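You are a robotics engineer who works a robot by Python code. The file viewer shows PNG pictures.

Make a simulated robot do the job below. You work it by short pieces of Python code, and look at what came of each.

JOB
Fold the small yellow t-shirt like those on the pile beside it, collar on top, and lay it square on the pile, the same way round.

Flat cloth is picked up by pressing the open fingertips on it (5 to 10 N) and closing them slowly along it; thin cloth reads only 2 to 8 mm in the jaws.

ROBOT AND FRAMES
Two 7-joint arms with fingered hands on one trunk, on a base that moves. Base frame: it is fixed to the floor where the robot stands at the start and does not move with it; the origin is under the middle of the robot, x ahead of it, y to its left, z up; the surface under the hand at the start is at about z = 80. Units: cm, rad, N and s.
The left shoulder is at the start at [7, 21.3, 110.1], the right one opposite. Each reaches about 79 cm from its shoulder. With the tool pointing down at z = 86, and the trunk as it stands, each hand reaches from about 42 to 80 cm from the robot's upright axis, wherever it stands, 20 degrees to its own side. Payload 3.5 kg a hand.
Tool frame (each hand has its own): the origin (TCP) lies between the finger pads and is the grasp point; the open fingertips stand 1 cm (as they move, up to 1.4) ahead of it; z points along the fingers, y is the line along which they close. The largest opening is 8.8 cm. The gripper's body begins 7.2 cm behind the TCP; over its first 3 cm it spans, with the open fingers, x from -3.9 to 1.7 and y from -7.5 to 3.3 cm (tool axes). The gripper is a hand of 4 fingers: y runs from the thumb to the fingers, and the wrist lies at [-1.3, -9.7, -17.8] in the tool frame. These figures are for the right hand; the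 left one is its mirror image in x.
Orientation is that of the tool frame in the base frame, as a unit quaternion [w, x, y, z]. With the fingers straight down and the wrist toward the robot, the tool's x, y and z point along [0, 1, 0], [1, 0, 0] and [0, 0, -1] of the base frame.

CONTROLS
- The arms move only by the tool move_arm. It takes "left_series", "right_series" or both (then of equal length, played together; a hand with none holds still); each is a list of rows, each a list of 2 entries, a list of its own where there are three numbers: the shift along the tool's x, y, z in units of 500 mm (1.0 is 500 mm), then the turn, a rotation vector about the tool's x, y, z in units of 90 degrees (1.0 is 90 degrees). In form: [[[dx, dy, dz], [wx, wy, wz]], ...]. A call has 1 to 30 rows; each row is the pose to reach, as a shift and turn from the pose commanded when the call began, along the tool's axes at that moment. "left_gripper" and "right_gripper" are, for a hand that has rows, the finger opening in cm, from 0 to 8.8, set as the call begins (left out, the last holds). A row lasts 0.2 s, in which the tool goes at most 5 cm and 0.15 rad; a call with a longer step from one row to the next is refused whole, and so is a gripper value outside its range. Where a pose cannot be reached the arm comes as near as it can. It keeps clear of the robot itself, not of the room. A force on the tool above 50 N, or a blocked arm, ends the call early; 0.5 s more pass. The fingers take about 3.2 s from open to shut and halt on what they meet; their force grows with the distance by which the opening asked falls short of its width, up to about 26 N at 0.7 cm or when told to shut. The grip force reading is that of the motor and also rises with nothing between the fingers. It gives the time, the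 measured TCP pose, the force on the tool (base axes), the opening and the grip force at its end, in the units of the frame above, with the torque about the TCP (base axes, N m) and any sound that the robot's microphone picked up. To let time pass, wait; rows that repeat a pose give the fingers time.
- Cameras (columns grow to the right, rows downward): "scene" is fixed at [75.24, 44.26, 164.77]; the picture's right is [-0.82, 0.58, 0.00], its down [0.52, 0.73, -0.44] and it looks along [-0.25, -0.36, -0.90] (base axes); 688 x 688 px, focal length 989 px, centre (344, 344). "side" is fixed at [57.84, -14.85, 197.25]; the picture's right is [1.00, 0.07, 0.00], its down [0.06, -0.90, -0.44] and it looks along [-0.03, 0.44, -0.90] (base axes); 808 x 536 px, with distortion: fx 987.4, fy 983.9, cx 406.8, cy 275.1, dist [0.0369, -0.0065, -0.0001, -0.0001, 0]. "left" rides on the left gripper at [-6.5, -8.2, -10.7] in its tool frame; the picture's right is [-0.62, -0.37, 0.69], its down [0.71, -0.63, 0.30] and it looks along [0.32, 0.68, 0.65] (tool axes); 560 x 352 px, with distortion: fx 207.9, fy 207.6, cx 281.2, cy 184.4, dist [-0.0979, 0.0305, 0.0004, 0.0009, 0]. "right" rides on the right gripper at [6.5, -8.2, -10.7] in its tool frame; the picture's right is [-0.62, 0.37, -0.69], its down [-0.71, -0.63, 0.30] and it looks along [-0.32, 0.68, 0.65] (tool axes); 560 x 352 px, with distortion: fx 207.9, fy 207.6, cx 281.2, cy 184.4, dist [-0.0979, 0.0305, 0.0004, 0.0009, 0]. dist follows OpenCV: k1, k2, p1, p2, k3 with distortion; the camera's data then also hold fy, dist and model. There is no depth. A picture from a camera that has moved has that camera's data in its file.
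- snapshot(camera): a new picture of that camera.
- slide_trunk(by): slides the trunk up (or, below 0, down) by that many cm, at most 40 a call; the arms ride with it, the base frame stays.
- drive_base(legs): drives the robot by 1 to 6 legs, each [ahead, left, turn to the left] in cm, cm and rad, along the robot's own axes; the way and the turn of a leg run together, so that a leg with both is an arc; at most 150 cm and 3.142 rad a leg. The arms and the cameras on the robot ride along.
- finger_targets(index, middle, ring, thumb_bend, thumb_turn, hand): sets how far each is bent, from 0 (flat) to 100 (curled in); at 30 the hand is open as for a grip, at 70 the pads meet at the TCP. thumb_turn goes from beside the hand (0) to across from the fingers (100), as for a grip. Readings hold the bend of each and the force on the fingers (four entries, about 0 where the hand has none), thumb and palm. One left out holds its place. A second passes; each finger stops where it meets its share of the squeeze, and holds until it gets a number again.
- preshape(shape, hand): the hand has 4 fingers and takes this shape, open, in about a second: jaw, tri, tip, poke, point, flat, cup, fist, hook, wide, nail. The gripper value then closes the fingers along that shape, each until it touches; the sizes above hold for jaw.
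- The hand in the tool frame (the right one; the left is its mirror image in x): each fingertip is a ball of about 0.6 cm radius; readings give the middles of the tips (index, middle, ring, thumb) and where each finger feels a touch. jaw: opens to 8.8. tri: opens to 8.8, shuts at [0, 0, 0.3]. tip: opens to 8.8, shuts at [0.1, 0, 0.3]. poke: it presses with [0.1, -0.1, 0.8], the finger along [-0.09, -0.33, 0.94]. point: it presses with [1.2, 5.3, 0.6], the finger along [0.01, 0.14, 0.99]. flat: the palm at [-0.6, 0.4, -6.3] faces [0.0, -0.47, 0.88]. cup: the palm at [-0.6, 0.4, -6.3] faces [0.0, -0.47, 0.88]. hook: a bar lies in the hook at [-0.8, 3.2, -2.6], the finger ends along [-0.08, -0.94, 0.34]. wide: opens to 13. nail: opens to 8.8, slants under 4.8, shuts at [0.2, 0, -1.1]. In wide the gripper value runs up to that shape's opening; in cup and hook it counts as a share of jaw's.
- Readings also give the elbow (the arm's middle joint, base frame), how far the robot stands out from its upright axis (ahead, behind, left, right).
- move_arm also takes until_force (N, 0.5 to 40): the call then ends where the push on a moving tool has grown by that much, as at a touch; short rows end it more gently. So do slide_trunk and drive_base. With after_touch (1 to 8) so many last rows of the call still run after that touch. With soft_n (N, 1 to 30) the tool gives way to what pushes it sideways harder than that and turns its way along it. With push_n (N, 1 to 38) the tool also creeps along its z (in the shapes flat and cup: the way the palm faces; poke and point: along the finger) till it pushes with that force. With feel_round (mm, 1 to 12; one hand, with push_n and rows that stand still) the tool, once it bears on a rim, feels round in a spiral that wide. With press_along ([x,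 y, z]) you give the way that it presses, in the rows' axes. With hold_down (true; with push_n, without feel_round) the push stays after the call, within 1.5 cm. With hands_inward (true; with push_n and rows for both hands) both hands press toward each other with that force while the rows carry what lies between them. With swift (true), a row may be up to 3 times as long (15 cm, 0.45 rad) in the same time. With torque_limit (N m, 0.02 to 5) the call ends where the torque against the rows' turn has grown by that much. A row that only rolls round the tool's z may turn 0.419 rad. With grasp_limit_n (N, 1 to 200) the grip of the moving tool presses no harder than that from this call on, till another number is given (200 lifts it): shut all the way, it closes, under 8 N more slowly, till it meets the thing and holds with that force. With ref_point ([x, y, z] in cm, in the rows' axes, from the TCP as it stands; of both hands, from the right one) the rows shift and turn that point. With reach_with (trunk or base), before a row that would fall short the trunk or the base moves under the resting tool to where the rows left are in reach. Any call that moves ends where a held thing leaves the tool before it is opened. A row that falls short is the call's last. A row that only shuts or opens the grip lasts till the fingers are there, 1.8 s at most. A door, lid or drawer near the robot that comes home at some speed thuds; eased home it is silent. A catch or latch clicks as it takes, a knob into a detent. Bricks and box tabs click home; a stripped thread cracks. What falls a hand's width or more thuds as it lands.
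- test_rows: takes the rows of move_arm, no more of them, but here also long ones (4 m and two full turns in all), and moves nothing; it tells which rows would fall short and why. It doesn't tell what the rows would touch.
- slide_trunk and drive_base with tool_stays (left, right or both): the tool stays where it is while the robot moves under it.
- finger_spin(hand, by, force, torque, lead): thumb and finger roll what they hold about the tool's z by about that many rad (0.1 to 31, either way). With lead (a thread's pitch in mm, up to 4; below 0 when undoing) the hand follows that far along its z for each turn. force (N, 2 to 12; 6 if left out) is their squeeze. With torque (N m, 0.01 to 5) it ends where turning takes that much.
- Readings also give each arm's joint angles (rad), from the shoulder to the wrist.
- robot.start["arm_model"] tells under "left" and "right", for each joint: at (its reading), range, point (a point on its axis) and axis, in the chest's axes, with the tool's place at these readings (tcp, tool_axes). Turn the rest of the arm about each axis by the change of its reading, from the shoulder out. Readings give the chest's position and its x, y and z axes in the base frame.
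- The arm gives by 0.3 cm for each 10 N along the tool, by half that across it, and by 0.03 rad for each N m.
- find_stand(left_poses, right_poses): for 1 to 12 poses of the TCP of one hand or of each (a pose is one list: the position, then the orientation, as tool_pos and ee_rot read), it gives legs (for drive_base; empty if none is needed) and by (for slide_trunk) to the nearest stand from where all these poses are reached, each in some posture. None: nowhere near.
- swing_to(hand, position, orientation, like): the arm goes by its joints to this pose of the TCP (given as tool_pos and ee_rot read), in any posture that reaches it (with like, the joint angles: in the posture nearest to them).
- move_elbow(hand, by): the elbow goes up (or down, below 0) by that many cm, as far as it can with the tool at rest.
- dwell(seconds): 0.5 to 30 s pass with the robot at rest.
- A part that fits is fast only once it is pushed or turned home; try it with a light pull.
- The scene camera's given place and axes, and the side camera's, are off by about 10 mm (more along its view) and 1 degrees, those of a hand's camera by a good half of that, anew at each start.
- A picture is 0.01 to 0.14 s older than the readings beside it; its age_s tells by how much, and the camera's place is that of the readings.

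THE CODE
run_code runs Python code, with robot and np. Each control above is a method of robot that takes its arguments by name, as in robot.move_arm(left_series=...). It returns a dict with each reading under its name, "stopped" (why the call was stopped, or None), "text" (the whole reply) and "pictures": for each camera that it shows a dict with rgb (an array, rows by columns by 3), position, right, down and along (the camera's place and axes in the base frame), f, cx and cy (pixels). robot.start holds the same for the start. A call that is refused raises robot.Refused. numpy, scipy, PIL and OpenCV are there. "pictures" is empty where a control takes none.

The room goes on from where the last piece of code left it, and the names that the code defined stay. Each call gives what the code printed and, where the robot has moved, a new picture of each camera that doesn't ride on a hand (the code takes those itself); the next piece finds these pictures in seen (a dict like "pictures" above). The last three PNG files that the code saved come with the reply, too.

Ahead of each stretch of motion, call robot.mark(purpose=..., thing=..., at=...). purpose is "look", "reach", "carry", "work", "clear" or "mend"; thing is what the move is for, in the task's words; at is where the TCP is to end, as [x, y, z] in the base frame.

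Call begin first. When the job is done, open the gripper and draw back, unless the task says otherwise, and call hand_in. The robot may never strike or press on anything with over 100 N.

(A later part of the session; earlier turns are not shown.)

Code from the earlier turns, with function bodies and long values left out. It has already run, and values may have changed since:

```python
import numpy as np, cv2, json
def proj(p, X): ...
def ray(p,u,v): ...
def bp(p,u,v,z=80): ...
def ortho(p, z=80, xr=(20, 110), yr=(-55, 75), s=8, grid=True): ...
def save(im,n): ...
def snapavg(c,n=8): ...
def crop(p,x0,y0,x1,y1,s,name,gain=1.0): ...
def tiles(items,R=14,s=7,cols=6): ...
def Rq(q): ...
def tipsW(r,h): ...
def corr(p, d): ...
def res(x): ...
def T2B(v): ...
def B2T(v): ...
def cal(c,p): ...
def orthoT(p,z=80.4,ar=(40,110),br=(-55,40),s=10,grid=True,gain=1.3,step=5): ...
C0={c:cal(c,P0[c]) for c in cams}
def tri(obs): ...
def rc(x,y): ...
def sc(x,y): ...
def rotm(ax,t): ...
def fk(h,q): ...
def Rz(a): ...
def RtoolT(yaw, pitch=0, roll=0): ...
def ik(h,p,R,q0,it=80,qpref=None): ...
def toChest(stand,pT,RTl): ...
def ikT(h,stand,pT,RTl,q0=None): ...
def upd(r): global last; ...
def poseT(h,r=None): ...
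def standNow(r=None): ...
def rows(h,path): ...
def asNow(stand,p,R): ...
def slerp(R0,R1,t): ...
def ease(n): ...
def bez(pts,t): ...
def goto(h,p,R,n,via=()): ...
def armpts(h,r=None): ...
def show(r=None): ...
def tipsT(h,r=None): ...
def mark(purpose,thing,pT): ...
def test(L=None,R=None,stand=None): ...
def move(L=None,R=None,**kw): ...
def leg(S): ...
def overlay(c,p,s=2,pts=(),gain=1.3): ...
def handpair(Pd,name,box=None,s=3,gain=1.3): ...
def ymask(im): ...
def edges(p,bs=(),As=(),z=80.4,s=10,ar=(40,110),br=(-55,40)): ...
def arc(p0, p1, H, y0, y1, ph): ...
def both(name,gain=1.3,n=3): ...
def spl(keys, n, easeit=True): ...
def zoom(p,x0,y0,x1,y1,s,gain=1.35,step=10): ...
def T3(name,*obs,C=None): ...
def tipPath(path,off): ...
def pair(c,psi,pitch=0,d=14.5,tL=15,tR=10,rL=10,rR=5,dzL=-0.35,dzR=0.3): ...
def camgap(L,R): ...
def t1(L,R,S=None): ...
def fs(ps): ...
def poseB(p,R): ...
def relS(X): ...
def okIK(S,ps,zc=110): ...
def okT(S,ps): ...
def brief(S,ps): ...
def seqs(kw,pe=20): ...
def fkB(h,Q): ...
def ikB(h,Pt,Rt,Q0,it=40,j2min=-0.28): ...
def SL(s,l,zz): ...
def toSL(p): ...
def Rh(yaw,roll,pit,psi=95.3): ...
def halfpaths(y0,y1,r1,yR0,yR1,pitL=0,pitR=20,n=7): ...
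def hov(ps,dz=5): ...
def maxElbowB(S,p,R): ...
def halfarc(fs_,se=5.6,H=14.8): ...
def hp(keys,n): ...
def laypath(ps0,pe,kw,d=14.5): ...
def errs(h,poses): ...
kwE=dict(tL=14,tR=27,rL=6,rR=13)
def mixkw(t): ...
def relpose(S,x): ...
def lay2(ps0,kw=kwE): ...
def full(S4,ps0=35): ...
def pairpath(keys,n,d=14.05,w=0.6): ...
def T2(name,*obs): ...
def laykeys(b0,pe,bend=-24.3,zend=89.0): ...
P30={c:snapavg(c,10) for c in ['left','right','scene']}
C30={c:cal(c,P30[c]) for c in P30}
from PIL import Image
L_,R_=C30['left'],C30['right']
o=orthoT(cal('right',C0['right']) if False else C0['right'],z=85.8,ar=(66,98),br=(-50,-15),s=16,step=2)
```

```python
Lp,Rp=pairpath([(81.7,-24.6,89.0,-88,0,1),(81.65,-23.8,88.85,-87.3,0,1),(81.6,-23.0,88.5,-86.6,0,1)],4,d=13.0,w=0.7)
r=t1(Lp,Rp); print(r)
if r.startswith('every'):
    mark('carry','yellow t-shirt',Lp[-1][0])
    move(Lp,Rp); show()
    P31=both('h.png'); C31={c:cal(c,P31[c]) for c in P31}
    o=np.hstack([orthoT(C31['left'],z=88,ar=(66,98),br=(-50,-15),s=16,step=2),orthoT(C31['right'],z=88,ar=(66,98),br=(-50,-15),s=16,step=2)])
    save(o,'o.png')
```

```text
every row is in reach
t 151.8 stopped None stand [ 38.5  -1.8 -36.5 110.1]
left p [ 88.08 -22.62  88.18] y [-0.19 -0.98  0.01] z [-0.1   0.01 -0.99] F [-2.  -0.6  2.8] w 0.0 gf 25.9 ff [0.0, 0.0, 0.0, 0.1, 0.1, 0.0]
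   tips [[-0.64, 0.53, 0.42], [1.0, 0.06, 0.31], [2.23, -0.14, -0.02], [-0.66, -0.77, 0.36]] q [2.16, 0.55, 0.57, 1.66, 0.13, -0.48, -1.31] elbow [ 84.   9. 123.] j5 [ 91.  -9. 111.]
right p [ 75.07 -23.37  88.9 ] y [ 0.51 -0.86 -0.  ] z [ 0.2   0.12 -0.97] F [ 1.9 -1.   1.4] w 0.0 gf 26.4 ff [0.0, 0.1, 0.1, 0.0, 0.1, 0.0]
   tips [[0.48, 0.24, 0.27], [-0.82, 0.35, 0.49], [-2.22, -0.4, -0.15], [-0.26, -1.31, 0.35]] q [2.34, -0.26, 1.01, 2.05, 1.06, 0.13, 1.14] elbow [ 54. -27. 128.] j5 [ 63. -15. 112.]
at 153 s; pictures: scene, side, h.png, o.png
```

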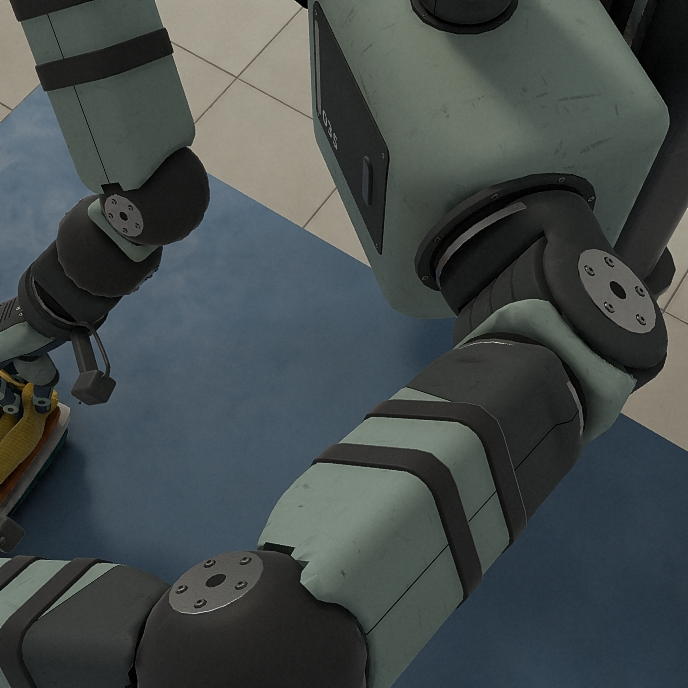

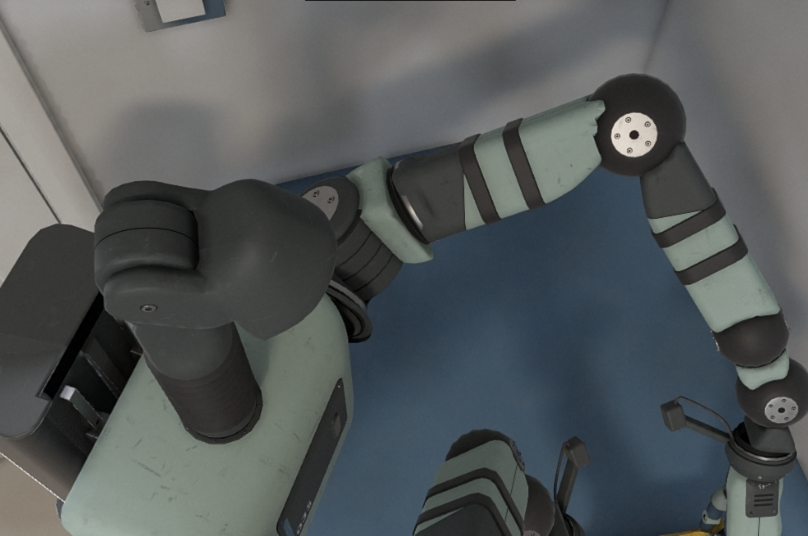

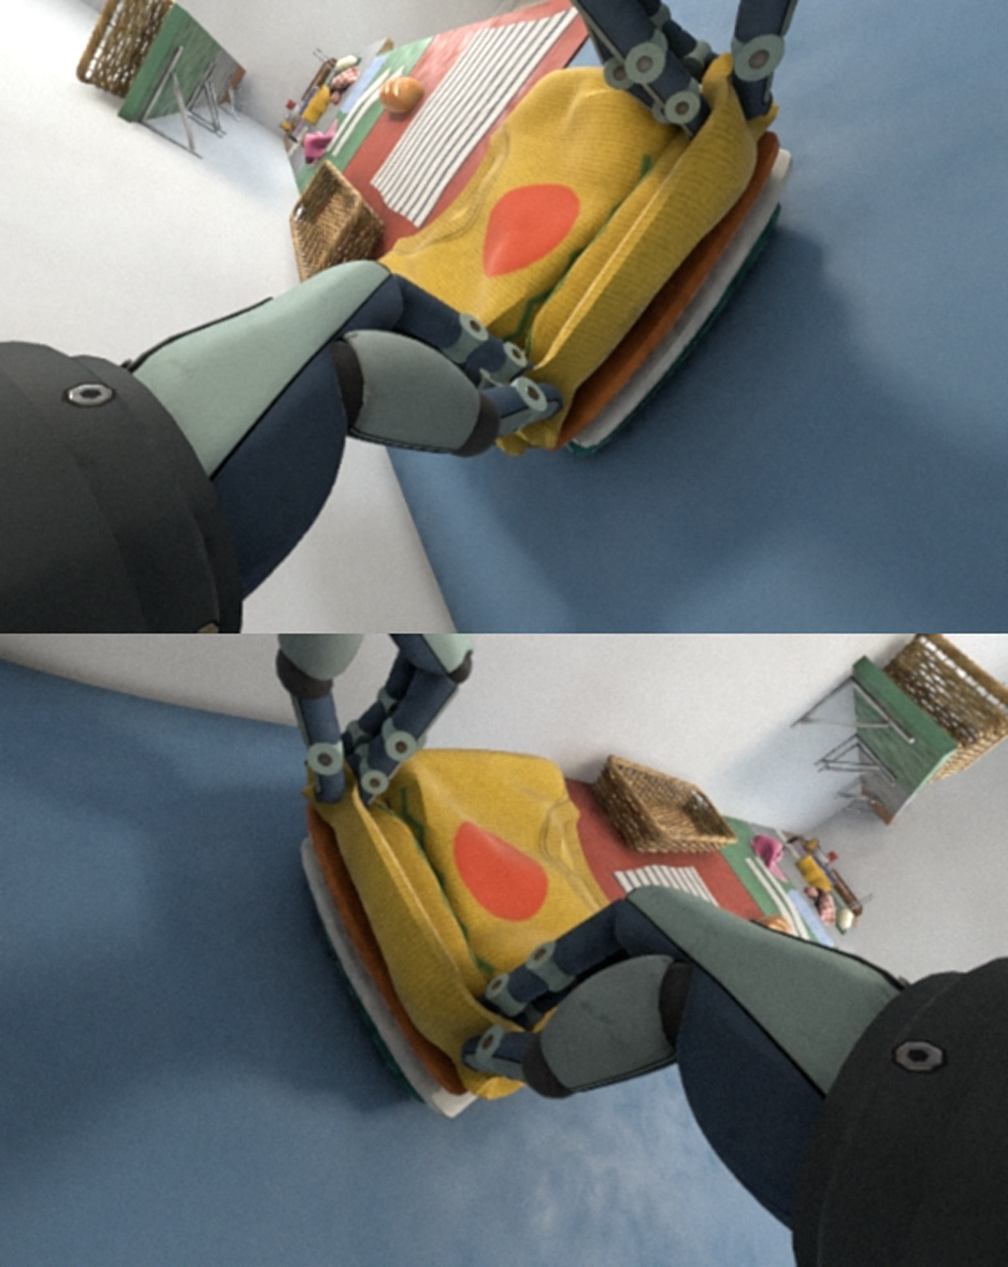

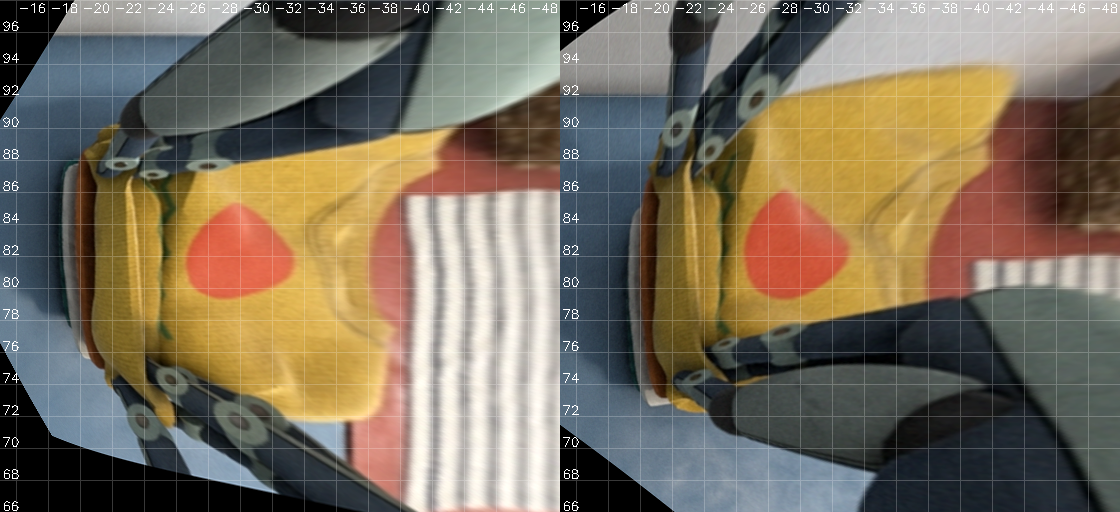

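```python
Lp,Rp=pairpath([(81.6,-23.0,88.5,-86.6,0,1),(81.6,-22.9,88.8,-86.6,0,1),(81.6,-22.8,89.2,-86.6,0,1)],7,d=13.0,w=0.7)
r=t1(Lp,Rp); print(r)
if r.startswith('every'):
    mark('clear','yellow t-shirt',Lp[-1][0])
    move(Lp,Rp,left_gripper=3.8,right_gripper=3.8); show()
    P32=both('h.png'); C32={c:cal(c,P32[c]) for c in P32}
    o=np.hstack([orthoT(C32['left'],z=88,ar=(66,98),br=(-50,-15),s=16,step=2),orthoT(C32['right'],z=88,ar=(66,98),br=(-50,-15),s=16,step=2)])
    save(o,'o.png')
```

```text
every row is in reach
t 154.4 stopped None stand [ 38.5  -1.8 -36.5 110.1]
left p [ 88.14 -22.37  88.71] y [-0.18 -0.98 -0.01] z [-0.1   0.02 -0.99] F [-0.2  0.3 -0.1] w 3.84 gf 0.1 ff [0.0, 0.0, 0.0, 0.0, 0.0, 0.1]
   tips [[-0.39, 2.53, 0.31], [0.94, 2.52, 0.32], [2.29, 2.46, 0.03], [0.07, -2.65, 0.21]] q [2.18, 0.55, 0.56, 1.67, 0.15, -0.48, -1.29] elbow [ 83.   9. 123.] j5 [ 91.  -8. 111.]
right p [ 75.08 -23.16  89.42] y [ 0.51 -0.86 -0.  ] z [ 0.19  0.11 -0.98] F [ 0.1 -0.1  0.1] w 3.91 gf 0.1 ff [0.0, 0.1, 0.0, 0.1, 0.0, 0.0]
   tips [[0.51, 2.54, 0.41], [-1.0, 2.55, 0.25], [-2.35, 2.54, 0.03], [0.02, -2.61, 0.2]] q [2.36, -0.26, 1.02, 2.04, 1.06, 0.1, 1.13] elbow [ 54. -27. 129.] j5 [ 63. -14. 113.]
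at 155 s; pictures: scene, side, h.png, o.png
```

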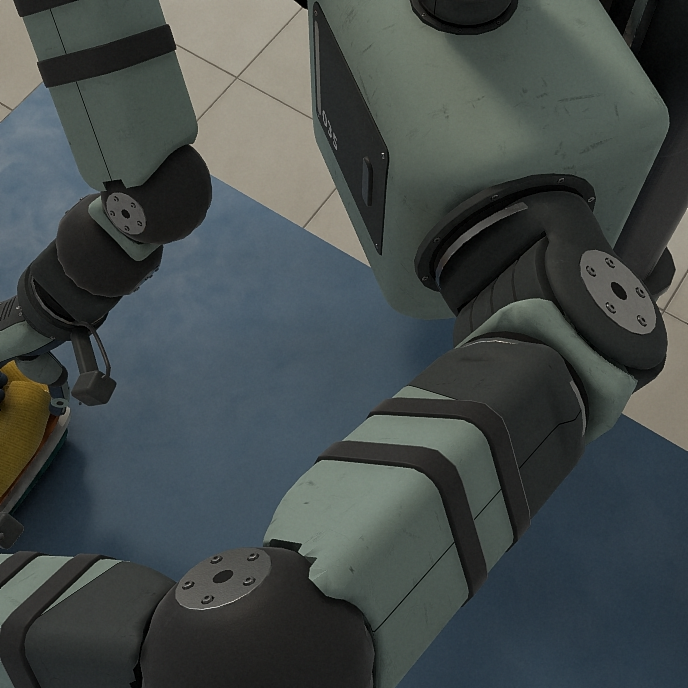

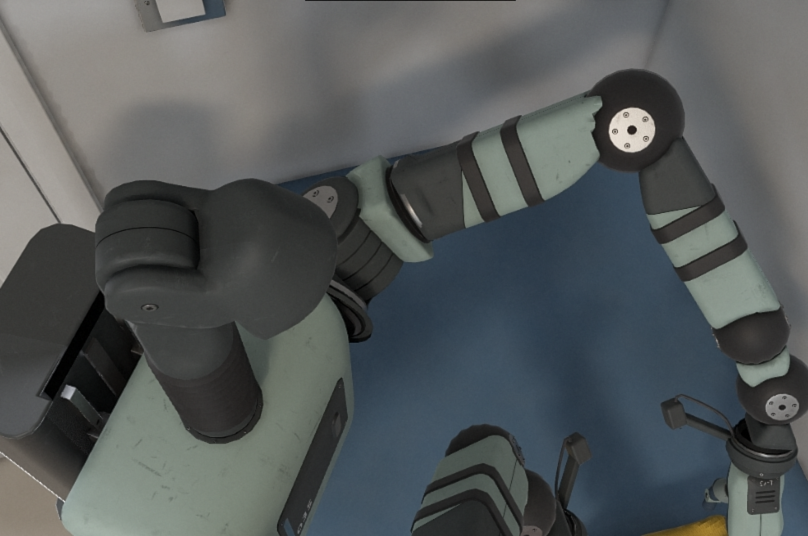

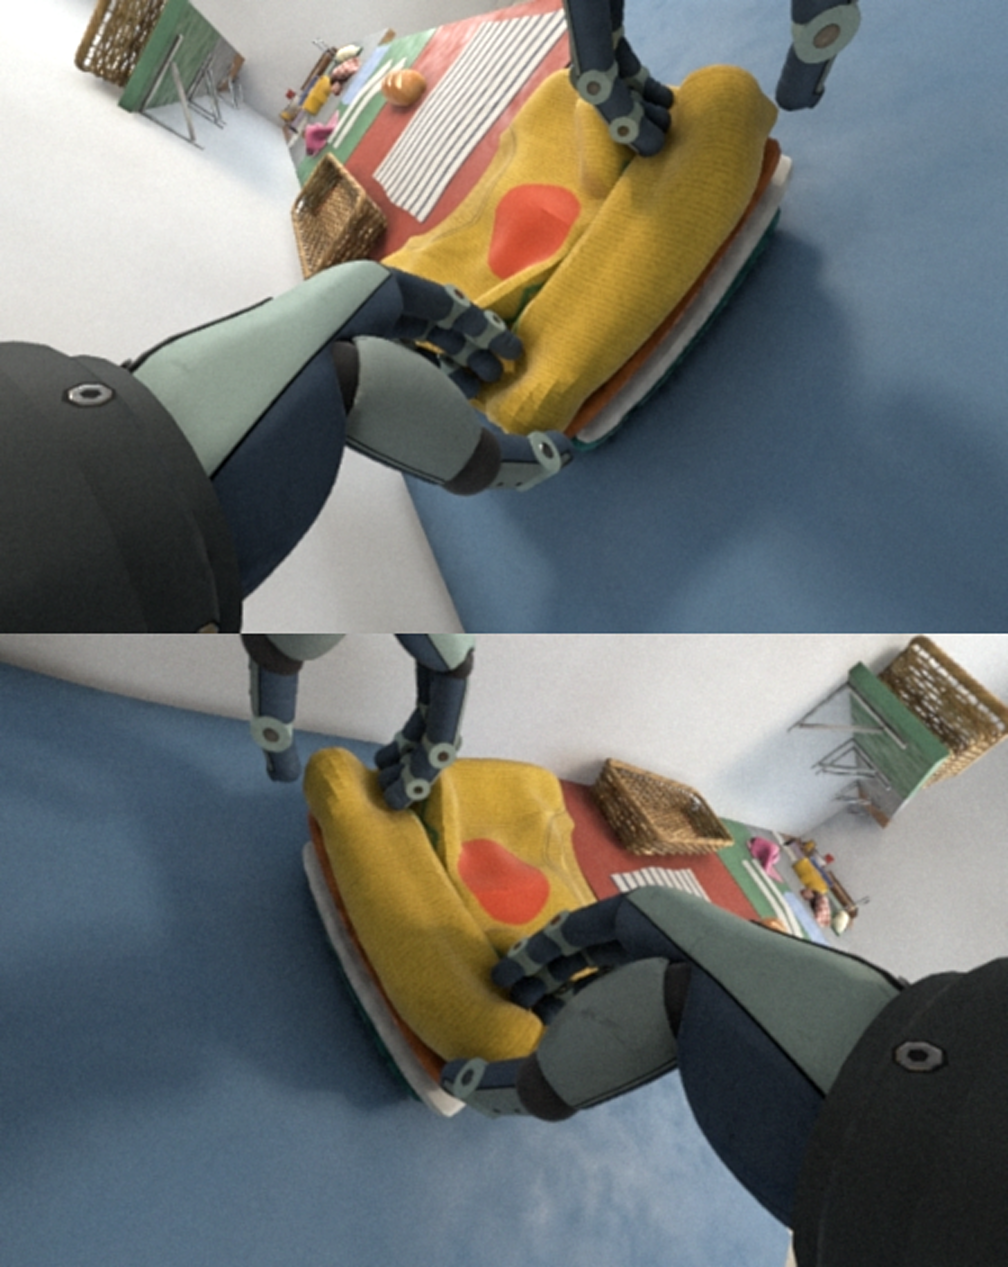

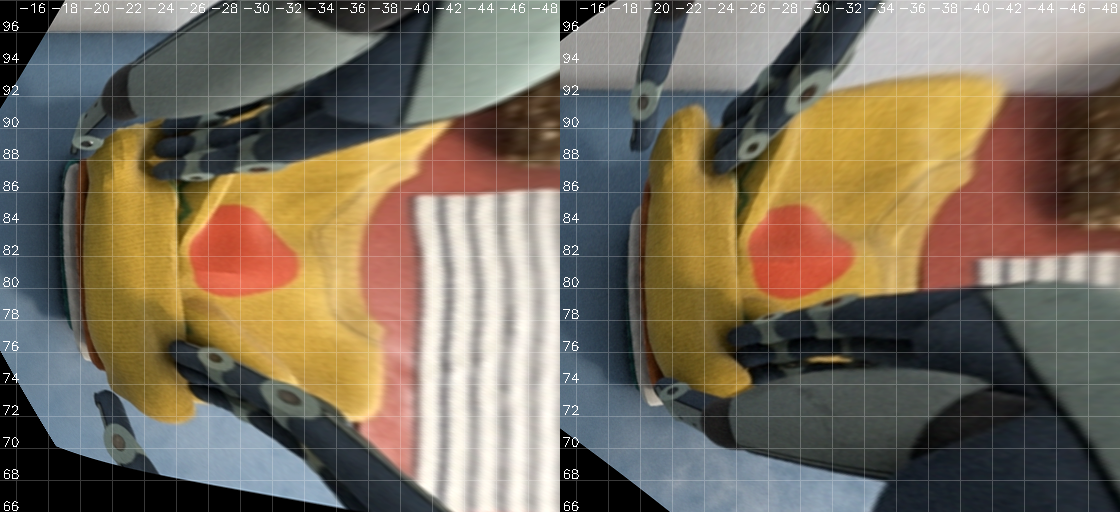

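```python
Lp,Rp=pairpath([(81.6,-22.8,89.2,-86.6,0,1),(81.6,-22.6,92.5,-86.6,0,1),(81.6,-22.6,97,-86.6,0,1)],6,d=13.0,w=0.7)
r=t1(Lp,Rp); print(r)
if r.startswith('every'):
    mark('clear','yellow t-shirt',Lp[-1][0])
    move(Lp,Rp); show()
    P33=both('h.png',n=5); C33={c:cal(c,P33[c]) for c in P33}
    o=np.hstack([orthoT(C33['left'],z=88,ar=(66,98),br=(-50,-15),s=16,step=2),orthoT(C33['right'],z=88,ar=(66,98),br=(-50,-15),s=16,step=2)])
    save(o,'o.png')
```

```text
every row is in reach
t 156.7 stopped None stand [ 38.5  -1.8 -36.5 110.2]
left p [ 88.08 -22.12  96.69] y [-0.19 -0.98 -0.  ] z [-0.11  0.02 -0.99] F [-0.2 -0.  -0.3] w 3.84 gf 0.0 ff [0.1, 0.0, 0.1, 0.1, 0.1, 0.0]
   tips [[-0.5, 2.43, 0.44], [0.94, 2.52, 0.32], [2.34, 2.65, 0.01], [0.07, -2.65, 0.21]] q [2.34, 0.57, 0.61, 1.67, 0.24, -0.64, -1.24] elbow [ 82.  11. 126.] j5 [ 90.  -8. 119.]
right p [ 75.18 -23.04  97.31] y [ 0.51 -0.86 -0.  ] z [ 0.19  0.11 -0.98] F [-0.1  0.1  0. ] w 3.91 gf 0.1 ff [0.1, 0.0, 0.0, 0.0, 0.0, 0.0]
   tips [[0.51, 2.54, 0.41], [-1.0, 2.55, 0.25], [-2.35, 2.54, 0.03], [0.02, -2.61, 0.2]] q [2.52, -0.14, 1.15, 2.03, 1.11, -0.09, 1.01] elbow [ 50. -28. 133.] j5 [ 62. -14. 120.]
at 157 s; pictures: scene, side, h.png, o.png
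```

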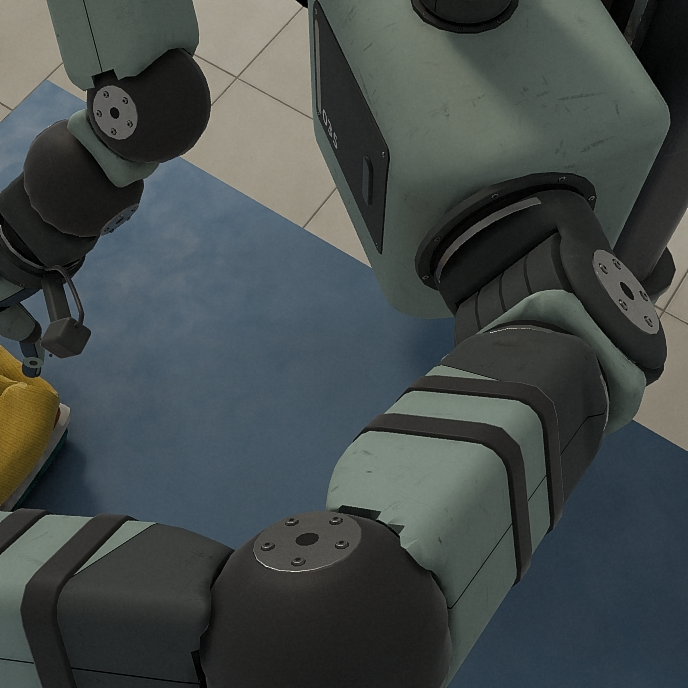

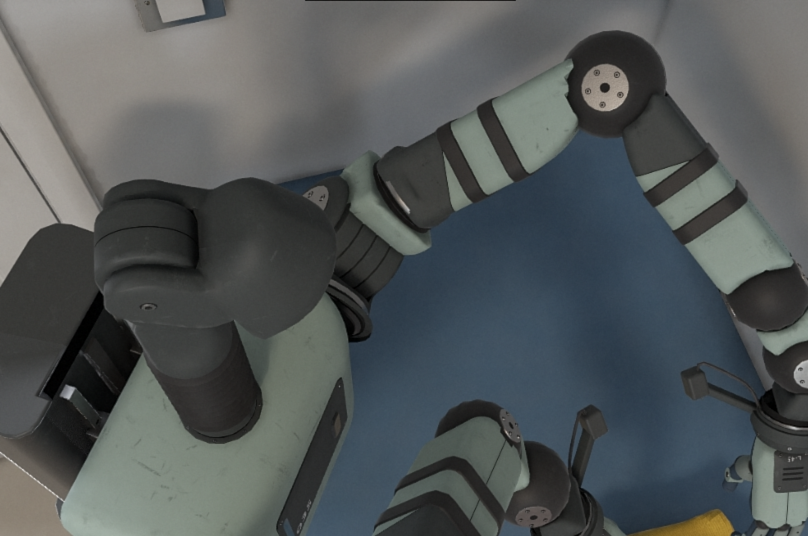

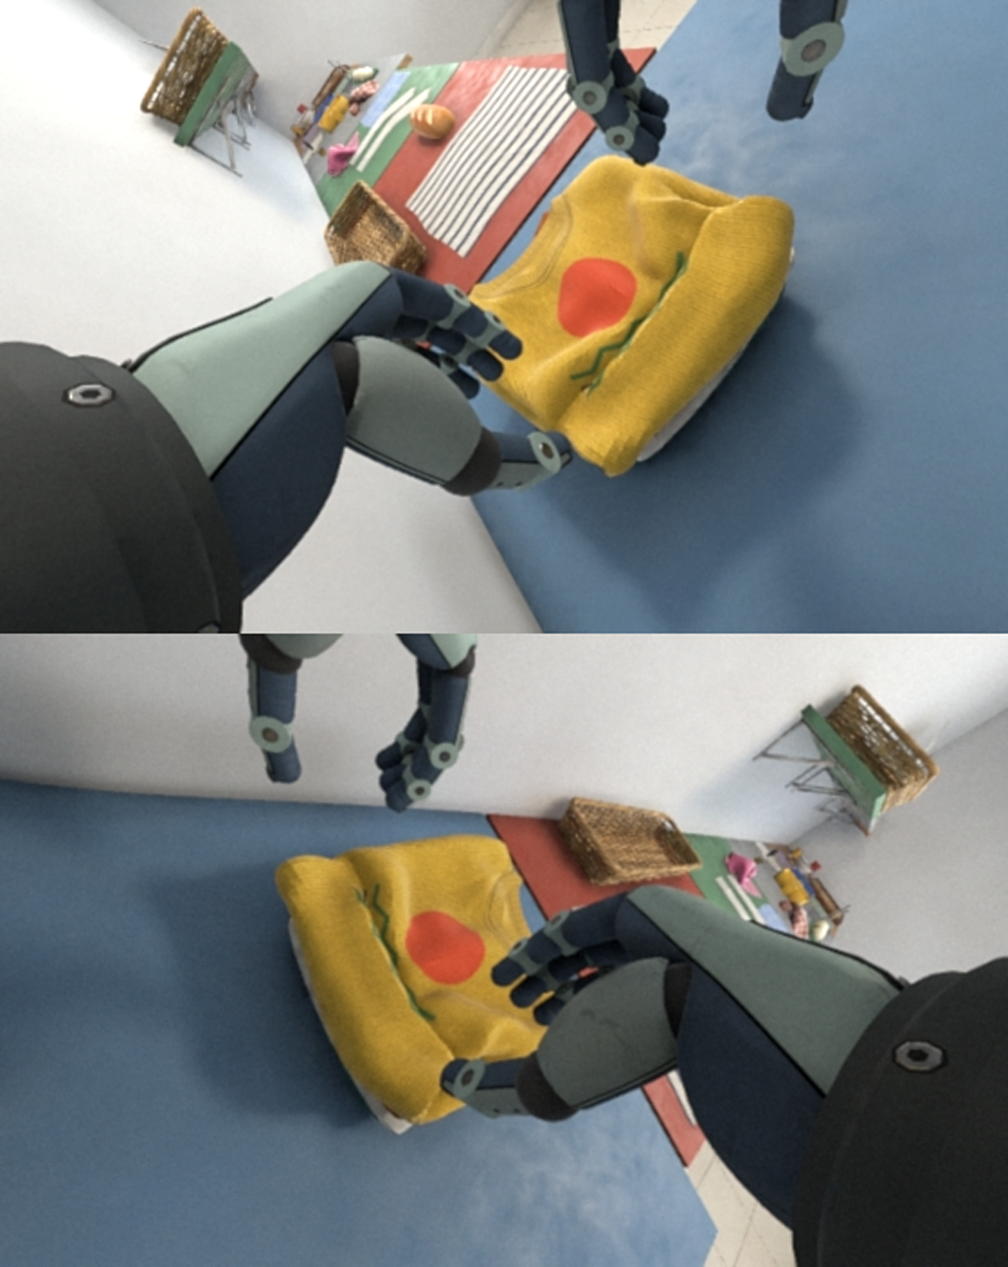

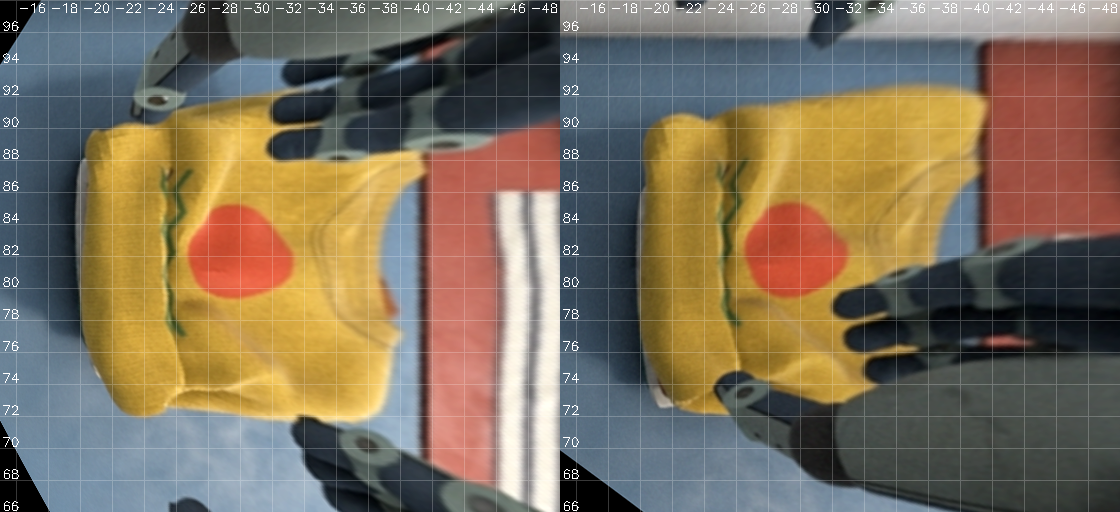

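```python
P33={c:snapavg(c,10) for c in ['left','right','scene','side']}; C33={c:cal(c,P33[c]) for c in P33}
save(zoom(P33['left'],250,75,455,275,5,gain=1.5),'zl.png')
save(zoom(P33['right'],140,100,320,290,5,gain=1.5),'zr.png')
save(zoom(P33['scene'],0,320,120,540,5,gain=1.8),'zs.png')
print(B2T(C33['left']['position']).round(1),B2T(C33['right']['position']).round(1))
```

```text
[ 84.7 -13.1 108.2] [ 74.  -14.1 108.8]
at 157 s; pictures: zl.png, zr.png, zs.png
```

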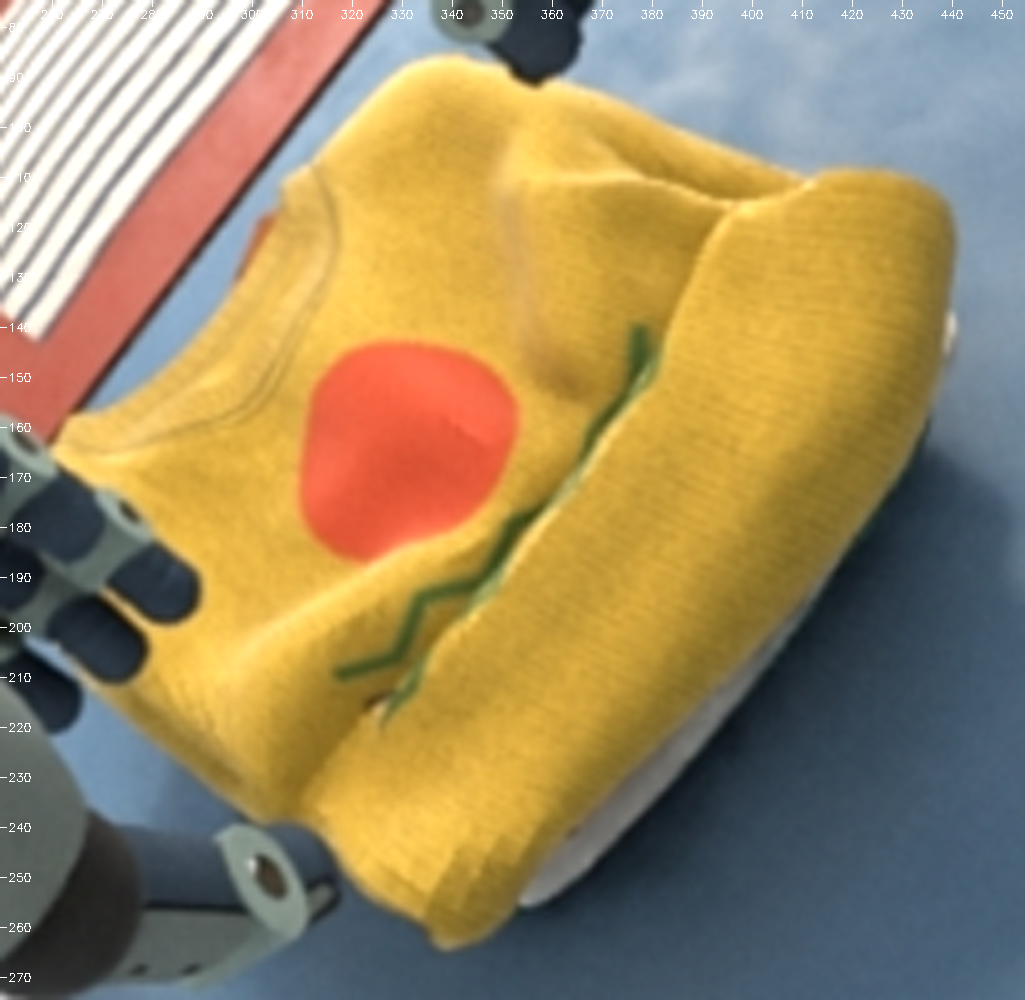

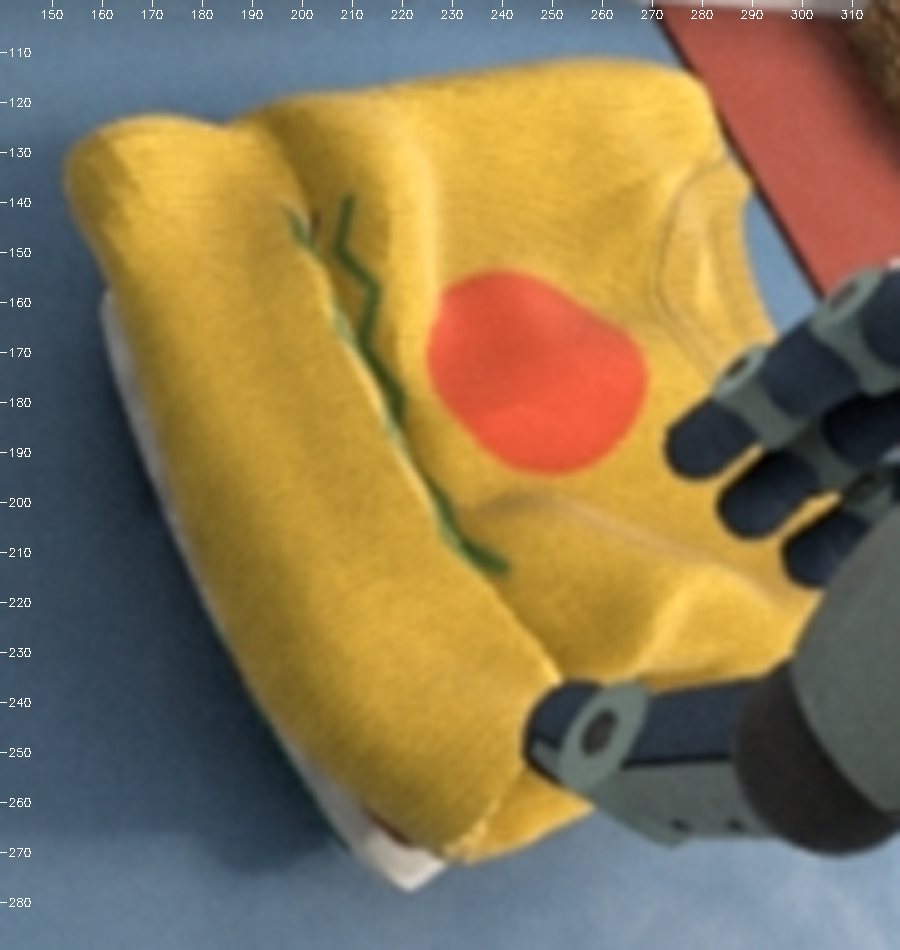

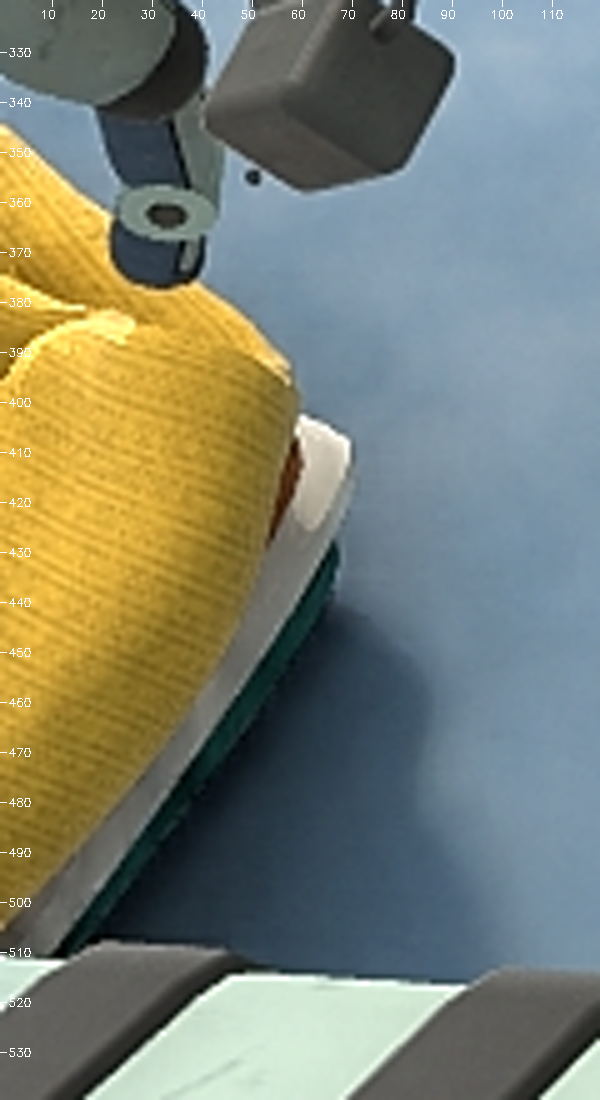

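```python
L_,R_=C33['left'],C33['right']
T2('green1 far end',(L_,(317,209.5)),(R_,(209.3,139.5)))
T2('green1 kink',(L_,(329,205.5)),(R_,(207.5,149.5)))
T2('green1 kink2',(L_,(333,194.5)),(R_,(215,158)))
T2('green2 far end',(L_,(326,219.5)),(R_,(197.5,142)))
T2('brown',(L_,(324,215)),(R_,(203,143)))
T2('green near end',(L_,(377.3,140)),(R_,(241,213.5)))
T2('far collar tip',(L_,(263,157.5)),(R_,(290,136.5)))
T2('near ridge top',(L_,(362,110.5)),(R_,(279,217)))
T2('roll near crest',(L_,(396,116)),(C33['scene'],(13,385)))
from scipy.ndimage import gaussian_filter
zs=np.arange(85.5,92.01,0.2); cost=[]
ar=(70,94); br=(-44,-18); s=8
def hp(im):
    g=im.astype(float); g=np.log(g+8); g=g-gaussian_filter(g,(6,6,0)); return g
for z in zs:
    A=hp(orthoT(L_,z=z,ar=ar,br=br,s=s,grid=False,gain=1)); B=hp(orthoT(R_,z=z,ar=ar,br=br,s=s,grid=False,gain=1))
    n=gaussian_filter((A*B).sum(-1),5)/np.sqrt(gaussian_filter((A*A).sum(-1),5)*gaussian_filter((B*B).sum(-1),5)+1e-9)
    cost.append(n)
cost=np.array(cost); Z=zs[cost.argmax(0)]; Q=cost.max(0)
print('b    '+' '.join('%5d'%b for b in range(-20,-43,-2)))
for a in range(92,70,-2):
    print(a,'  '+' '.join(('%5.1f'%Z[int((ar[1]-a)*s),int((br[1]-b)*s)] if Q[int((ar[1]-a)*s),int((br[1]-b)*s)]>0.75 else '    .') for b in range(-20,-43,-2)))
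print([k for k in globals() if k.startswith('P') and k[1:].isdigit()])
```

```text
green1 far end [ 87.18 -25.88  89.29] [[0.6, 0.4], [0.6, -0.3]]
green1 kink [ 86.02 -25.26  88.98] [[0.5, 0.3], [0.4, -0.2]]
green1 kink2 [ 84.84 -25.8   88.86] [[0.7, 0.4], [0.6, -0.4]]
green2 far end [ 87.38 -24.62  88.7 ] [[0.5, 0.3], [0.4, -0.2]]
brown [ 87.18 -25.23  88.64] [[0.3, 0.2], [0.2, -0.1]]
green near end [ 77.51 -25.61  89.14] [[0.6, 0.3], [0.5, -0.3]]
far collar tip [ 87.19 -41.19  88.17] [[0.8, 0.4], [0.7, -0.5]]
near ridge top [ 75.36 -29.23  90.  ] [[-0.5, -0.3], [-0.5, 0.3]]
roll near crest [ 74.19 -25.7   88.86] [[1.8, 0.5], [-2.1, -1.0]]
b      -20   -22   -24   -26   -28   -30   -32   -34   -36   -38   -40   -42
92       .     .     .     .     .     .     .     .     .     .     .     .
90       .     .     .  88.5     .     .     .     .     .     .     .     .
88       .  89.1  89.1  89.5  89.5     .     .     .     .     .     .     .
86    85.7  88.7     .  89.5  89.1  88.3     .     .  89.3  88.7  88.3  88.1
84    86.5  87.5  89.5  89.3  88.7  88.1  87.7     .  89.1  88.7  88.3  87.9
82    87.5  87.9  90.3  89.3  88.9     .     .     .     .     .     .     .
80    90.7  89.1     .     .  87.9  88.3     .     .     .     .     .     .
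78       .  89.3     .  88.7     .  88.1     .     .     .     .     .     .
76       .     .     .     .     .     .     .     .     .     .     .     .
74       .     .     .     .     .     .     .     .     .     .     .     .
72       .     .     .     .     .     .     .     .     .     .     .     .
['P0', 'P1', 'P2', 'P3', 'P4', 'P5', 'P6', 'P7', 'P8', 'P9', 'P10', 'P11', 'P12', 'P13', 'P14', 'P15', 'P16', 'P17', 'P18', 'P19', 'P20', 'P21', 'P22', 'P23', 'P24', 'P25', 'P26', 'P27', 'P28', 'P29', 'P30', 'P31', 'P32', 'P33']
at 157 s; pictures: none, as the robot has not moved
```

```python
ims=[]
for nm in ['P26','P27','P28','P29']:
    Pd=globals()[nm]
    ims.append(np.hstack([Pd[c]['rgb'] for c in ['left','right'] if c in Pd]))
w=max(i.shape[1] for i in ims)
ims=[np.pad(i,((0,0),(0,w-i.shape[1]),(0,0))) for i in ims]
save(np.clip(np.vstack(ims)*1.3,0,255).astype(np.uint8),'old.png')
```

```text
at 157 s; pictures: old.png
```

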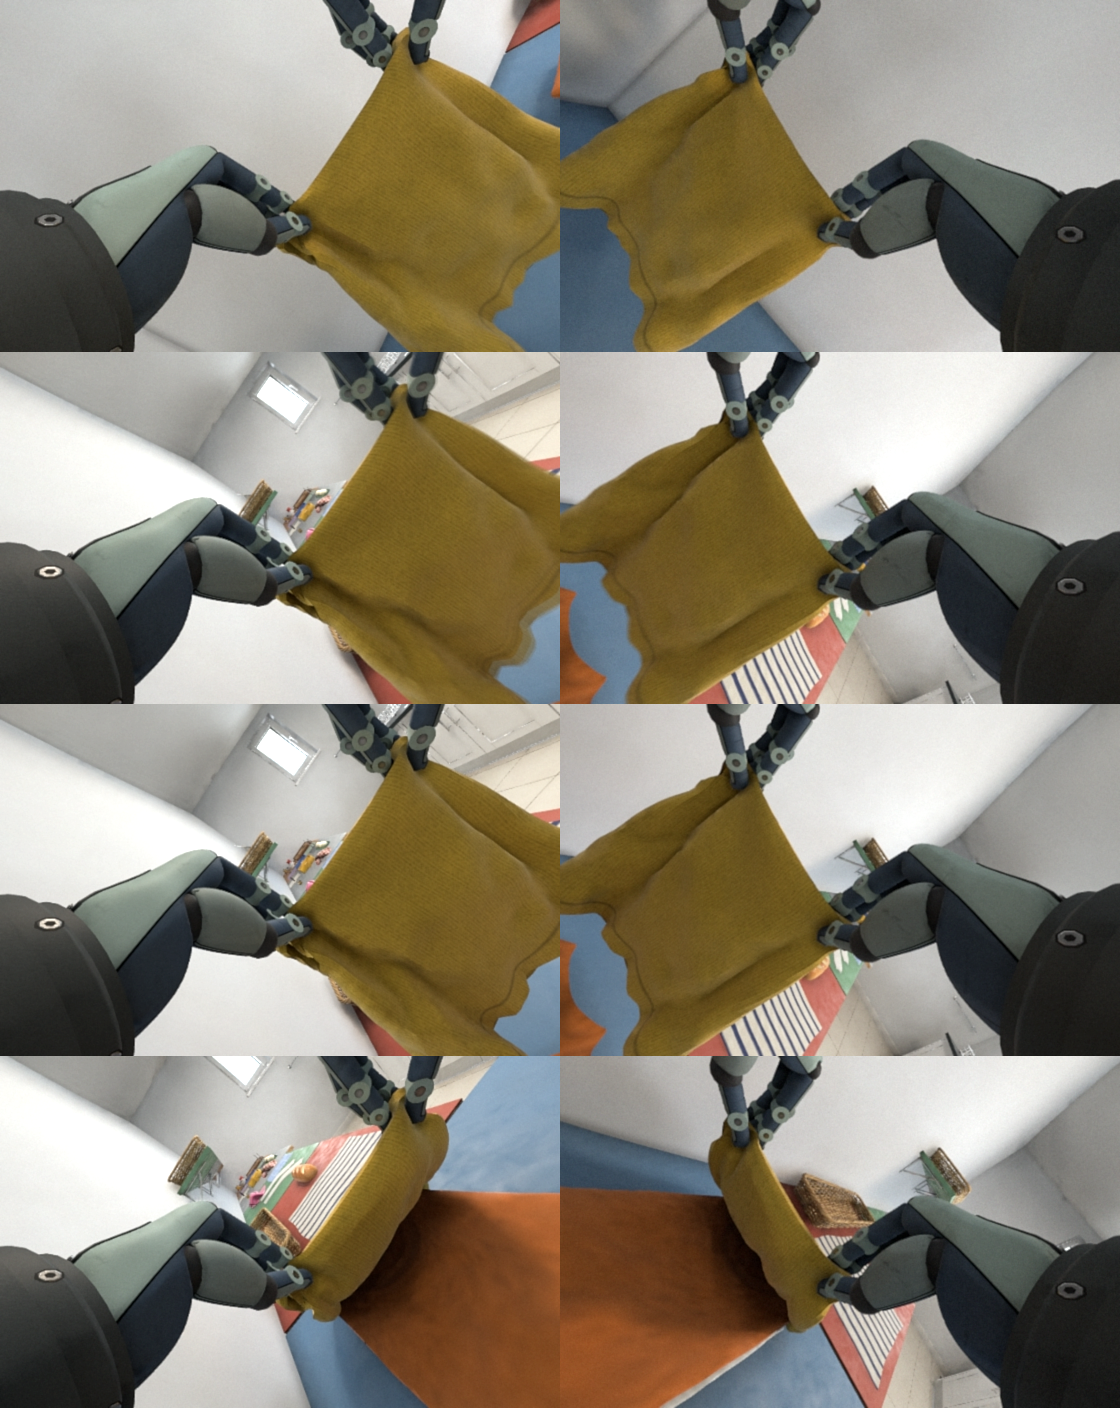

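```python
Lp,Rp=pairpath([(81.6,-22.6,97,-86.6,0,1),(81.8,-30,95.2,-87,0,1),(81.9,-33.6,92.3,-87,0,1),(81.9,-33.9,90.2,-87,0,1)],8,d=13.0,w=0.6)
dn=[pair((81.9,-33.9,z),-87,0,13.0,**kwE) for z in np.arange(89.9,87.3,-0.25)]
L2=[x[0] for x in dn]; R2=[x[1] for x in dn]
e=pair((81.9,-36.6,88),-89.5,0,13.0,**kwE)
r=t1(Lp+L2+[e[0]],Rp+R2+[e[1]]); print(r)
if r.startswith('every'):
    mark('reach','yellow t-shirt',L2[-1][0])
    move(Lp,Rp); show()
    move(L2,R2,until_force=1.2); show()
    print(tipsT('left').round(1),tipsT('right').round(1))
    P34=both('h.png'); C34={c:cal(c,P34[c]) for c in P34}
```

```text
every row is in reach
t 159.3 stopped None stand [ 38.5  -1.8 -36.5 110.1]
left p [ 88.41 -33.72  89.9 ] y [-0.19 -0.98  0.  ] z [-0.1   0.02 -0.99] F [-0.5  0.3  0. ] w 3.84 gf 0.1 ff [0.1, 0.0, 0.0, 0.0, 0.1, 0.0]
   tips [[-0.5, 2.43, 0.44], [0.94, 2.52, 0.32], [2.34, 2.65, 0.01], [0.07, -2.65, 0.21]] q [2.0, 0.25, 0.7, 1.25, 0.14, -0.62, -1.16] elbow [ 82.  -0. 120.] j5 [ 90. -19. 112.]
right p [ 75.41 -34.24  90.46] y [ 0.5  -0.87  0.  ] z [ 0.2   0.11 -0.97] F [-0.1 -0.1  0. ] w 3.91 gf 0.0 ff [0.1, 0.1, 0.0, 0.0, 0.0, 0.1]
   tips [[0.51, 2.54, 0.41], [-1.0, 2.55, 0.25], [-2.35, 2.54, 0.03], [0.02, -2.61, 0.2]] q [2.31, 0.05, 0.86, 2.05, 0.98, 0.23, 0.8] elbow [ 51. -36. 129.] j5 [ 64. -26. 114.]
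t 161.7 stopped stopped in row 9 (left hand): the force on the tool changed by as much as was asked; the commanded pose now lies on the row's line, as far along as the tool got stand [ 38.5  -1.8 -36.5 110.1]
left p [ 88.4  -33.55  88.12] y [-0.2  -0.98 -0.  ] z [-0.1   0.02 -0.99] F [-0.3  0.1  0.3] w 3.84 gf 0.0 ff [0.0, 0.0, 0.0, 0.0, 0.0, 0.0]
   tips [[-0.5, 2.43, 0.44], [0.94, 2.52, 0.32], [2.34, 2.65, 0.01], [0.07, -2.65, 0.21]] q [1.97, 0.25, 0.69, 1.25, 0.13, -0.6, -1.18] elbow [ 82.  -1. 119.] j5 [ 91. -19. 110.]
right p [ 75.4  -34.22  88.82] y [ 0.5  -0.87  0.  ] z [ 0.19  0.11 -0.97] F [0.2 0.  0.3] w 3.91 gf 0.0 ff [0.1, 0.1, 0.0, 0.0, 0.0, 0.1]
   tips [[0.51, 2.54, 0.41], [-1.0, 2.55, 0.25], [-2.35, 2.54, 0.03], [0.02, -2.61, 0.2]] q [2.27, 0.03, 0.84, 2.04, 0.97, 0.26, 0.81] elbow [ 52. -36. 128.] j5 [ 64. -25. 112.]
[[ 87.4 -35.8  87.7]
 [ 88.8 -36.2  87.7]
 [ 90.2 -36.6  87.9]
 [ 89.  -31.   87.9]] [[ 77.2 -36.1  88.5]
 [ 75.9 -36.9  88.4]
 [ 74.7 -37.6  88.3]
 [ 74.1 -31.9  88.6]]
at 162 s; pictures: scene, side, h.png
```

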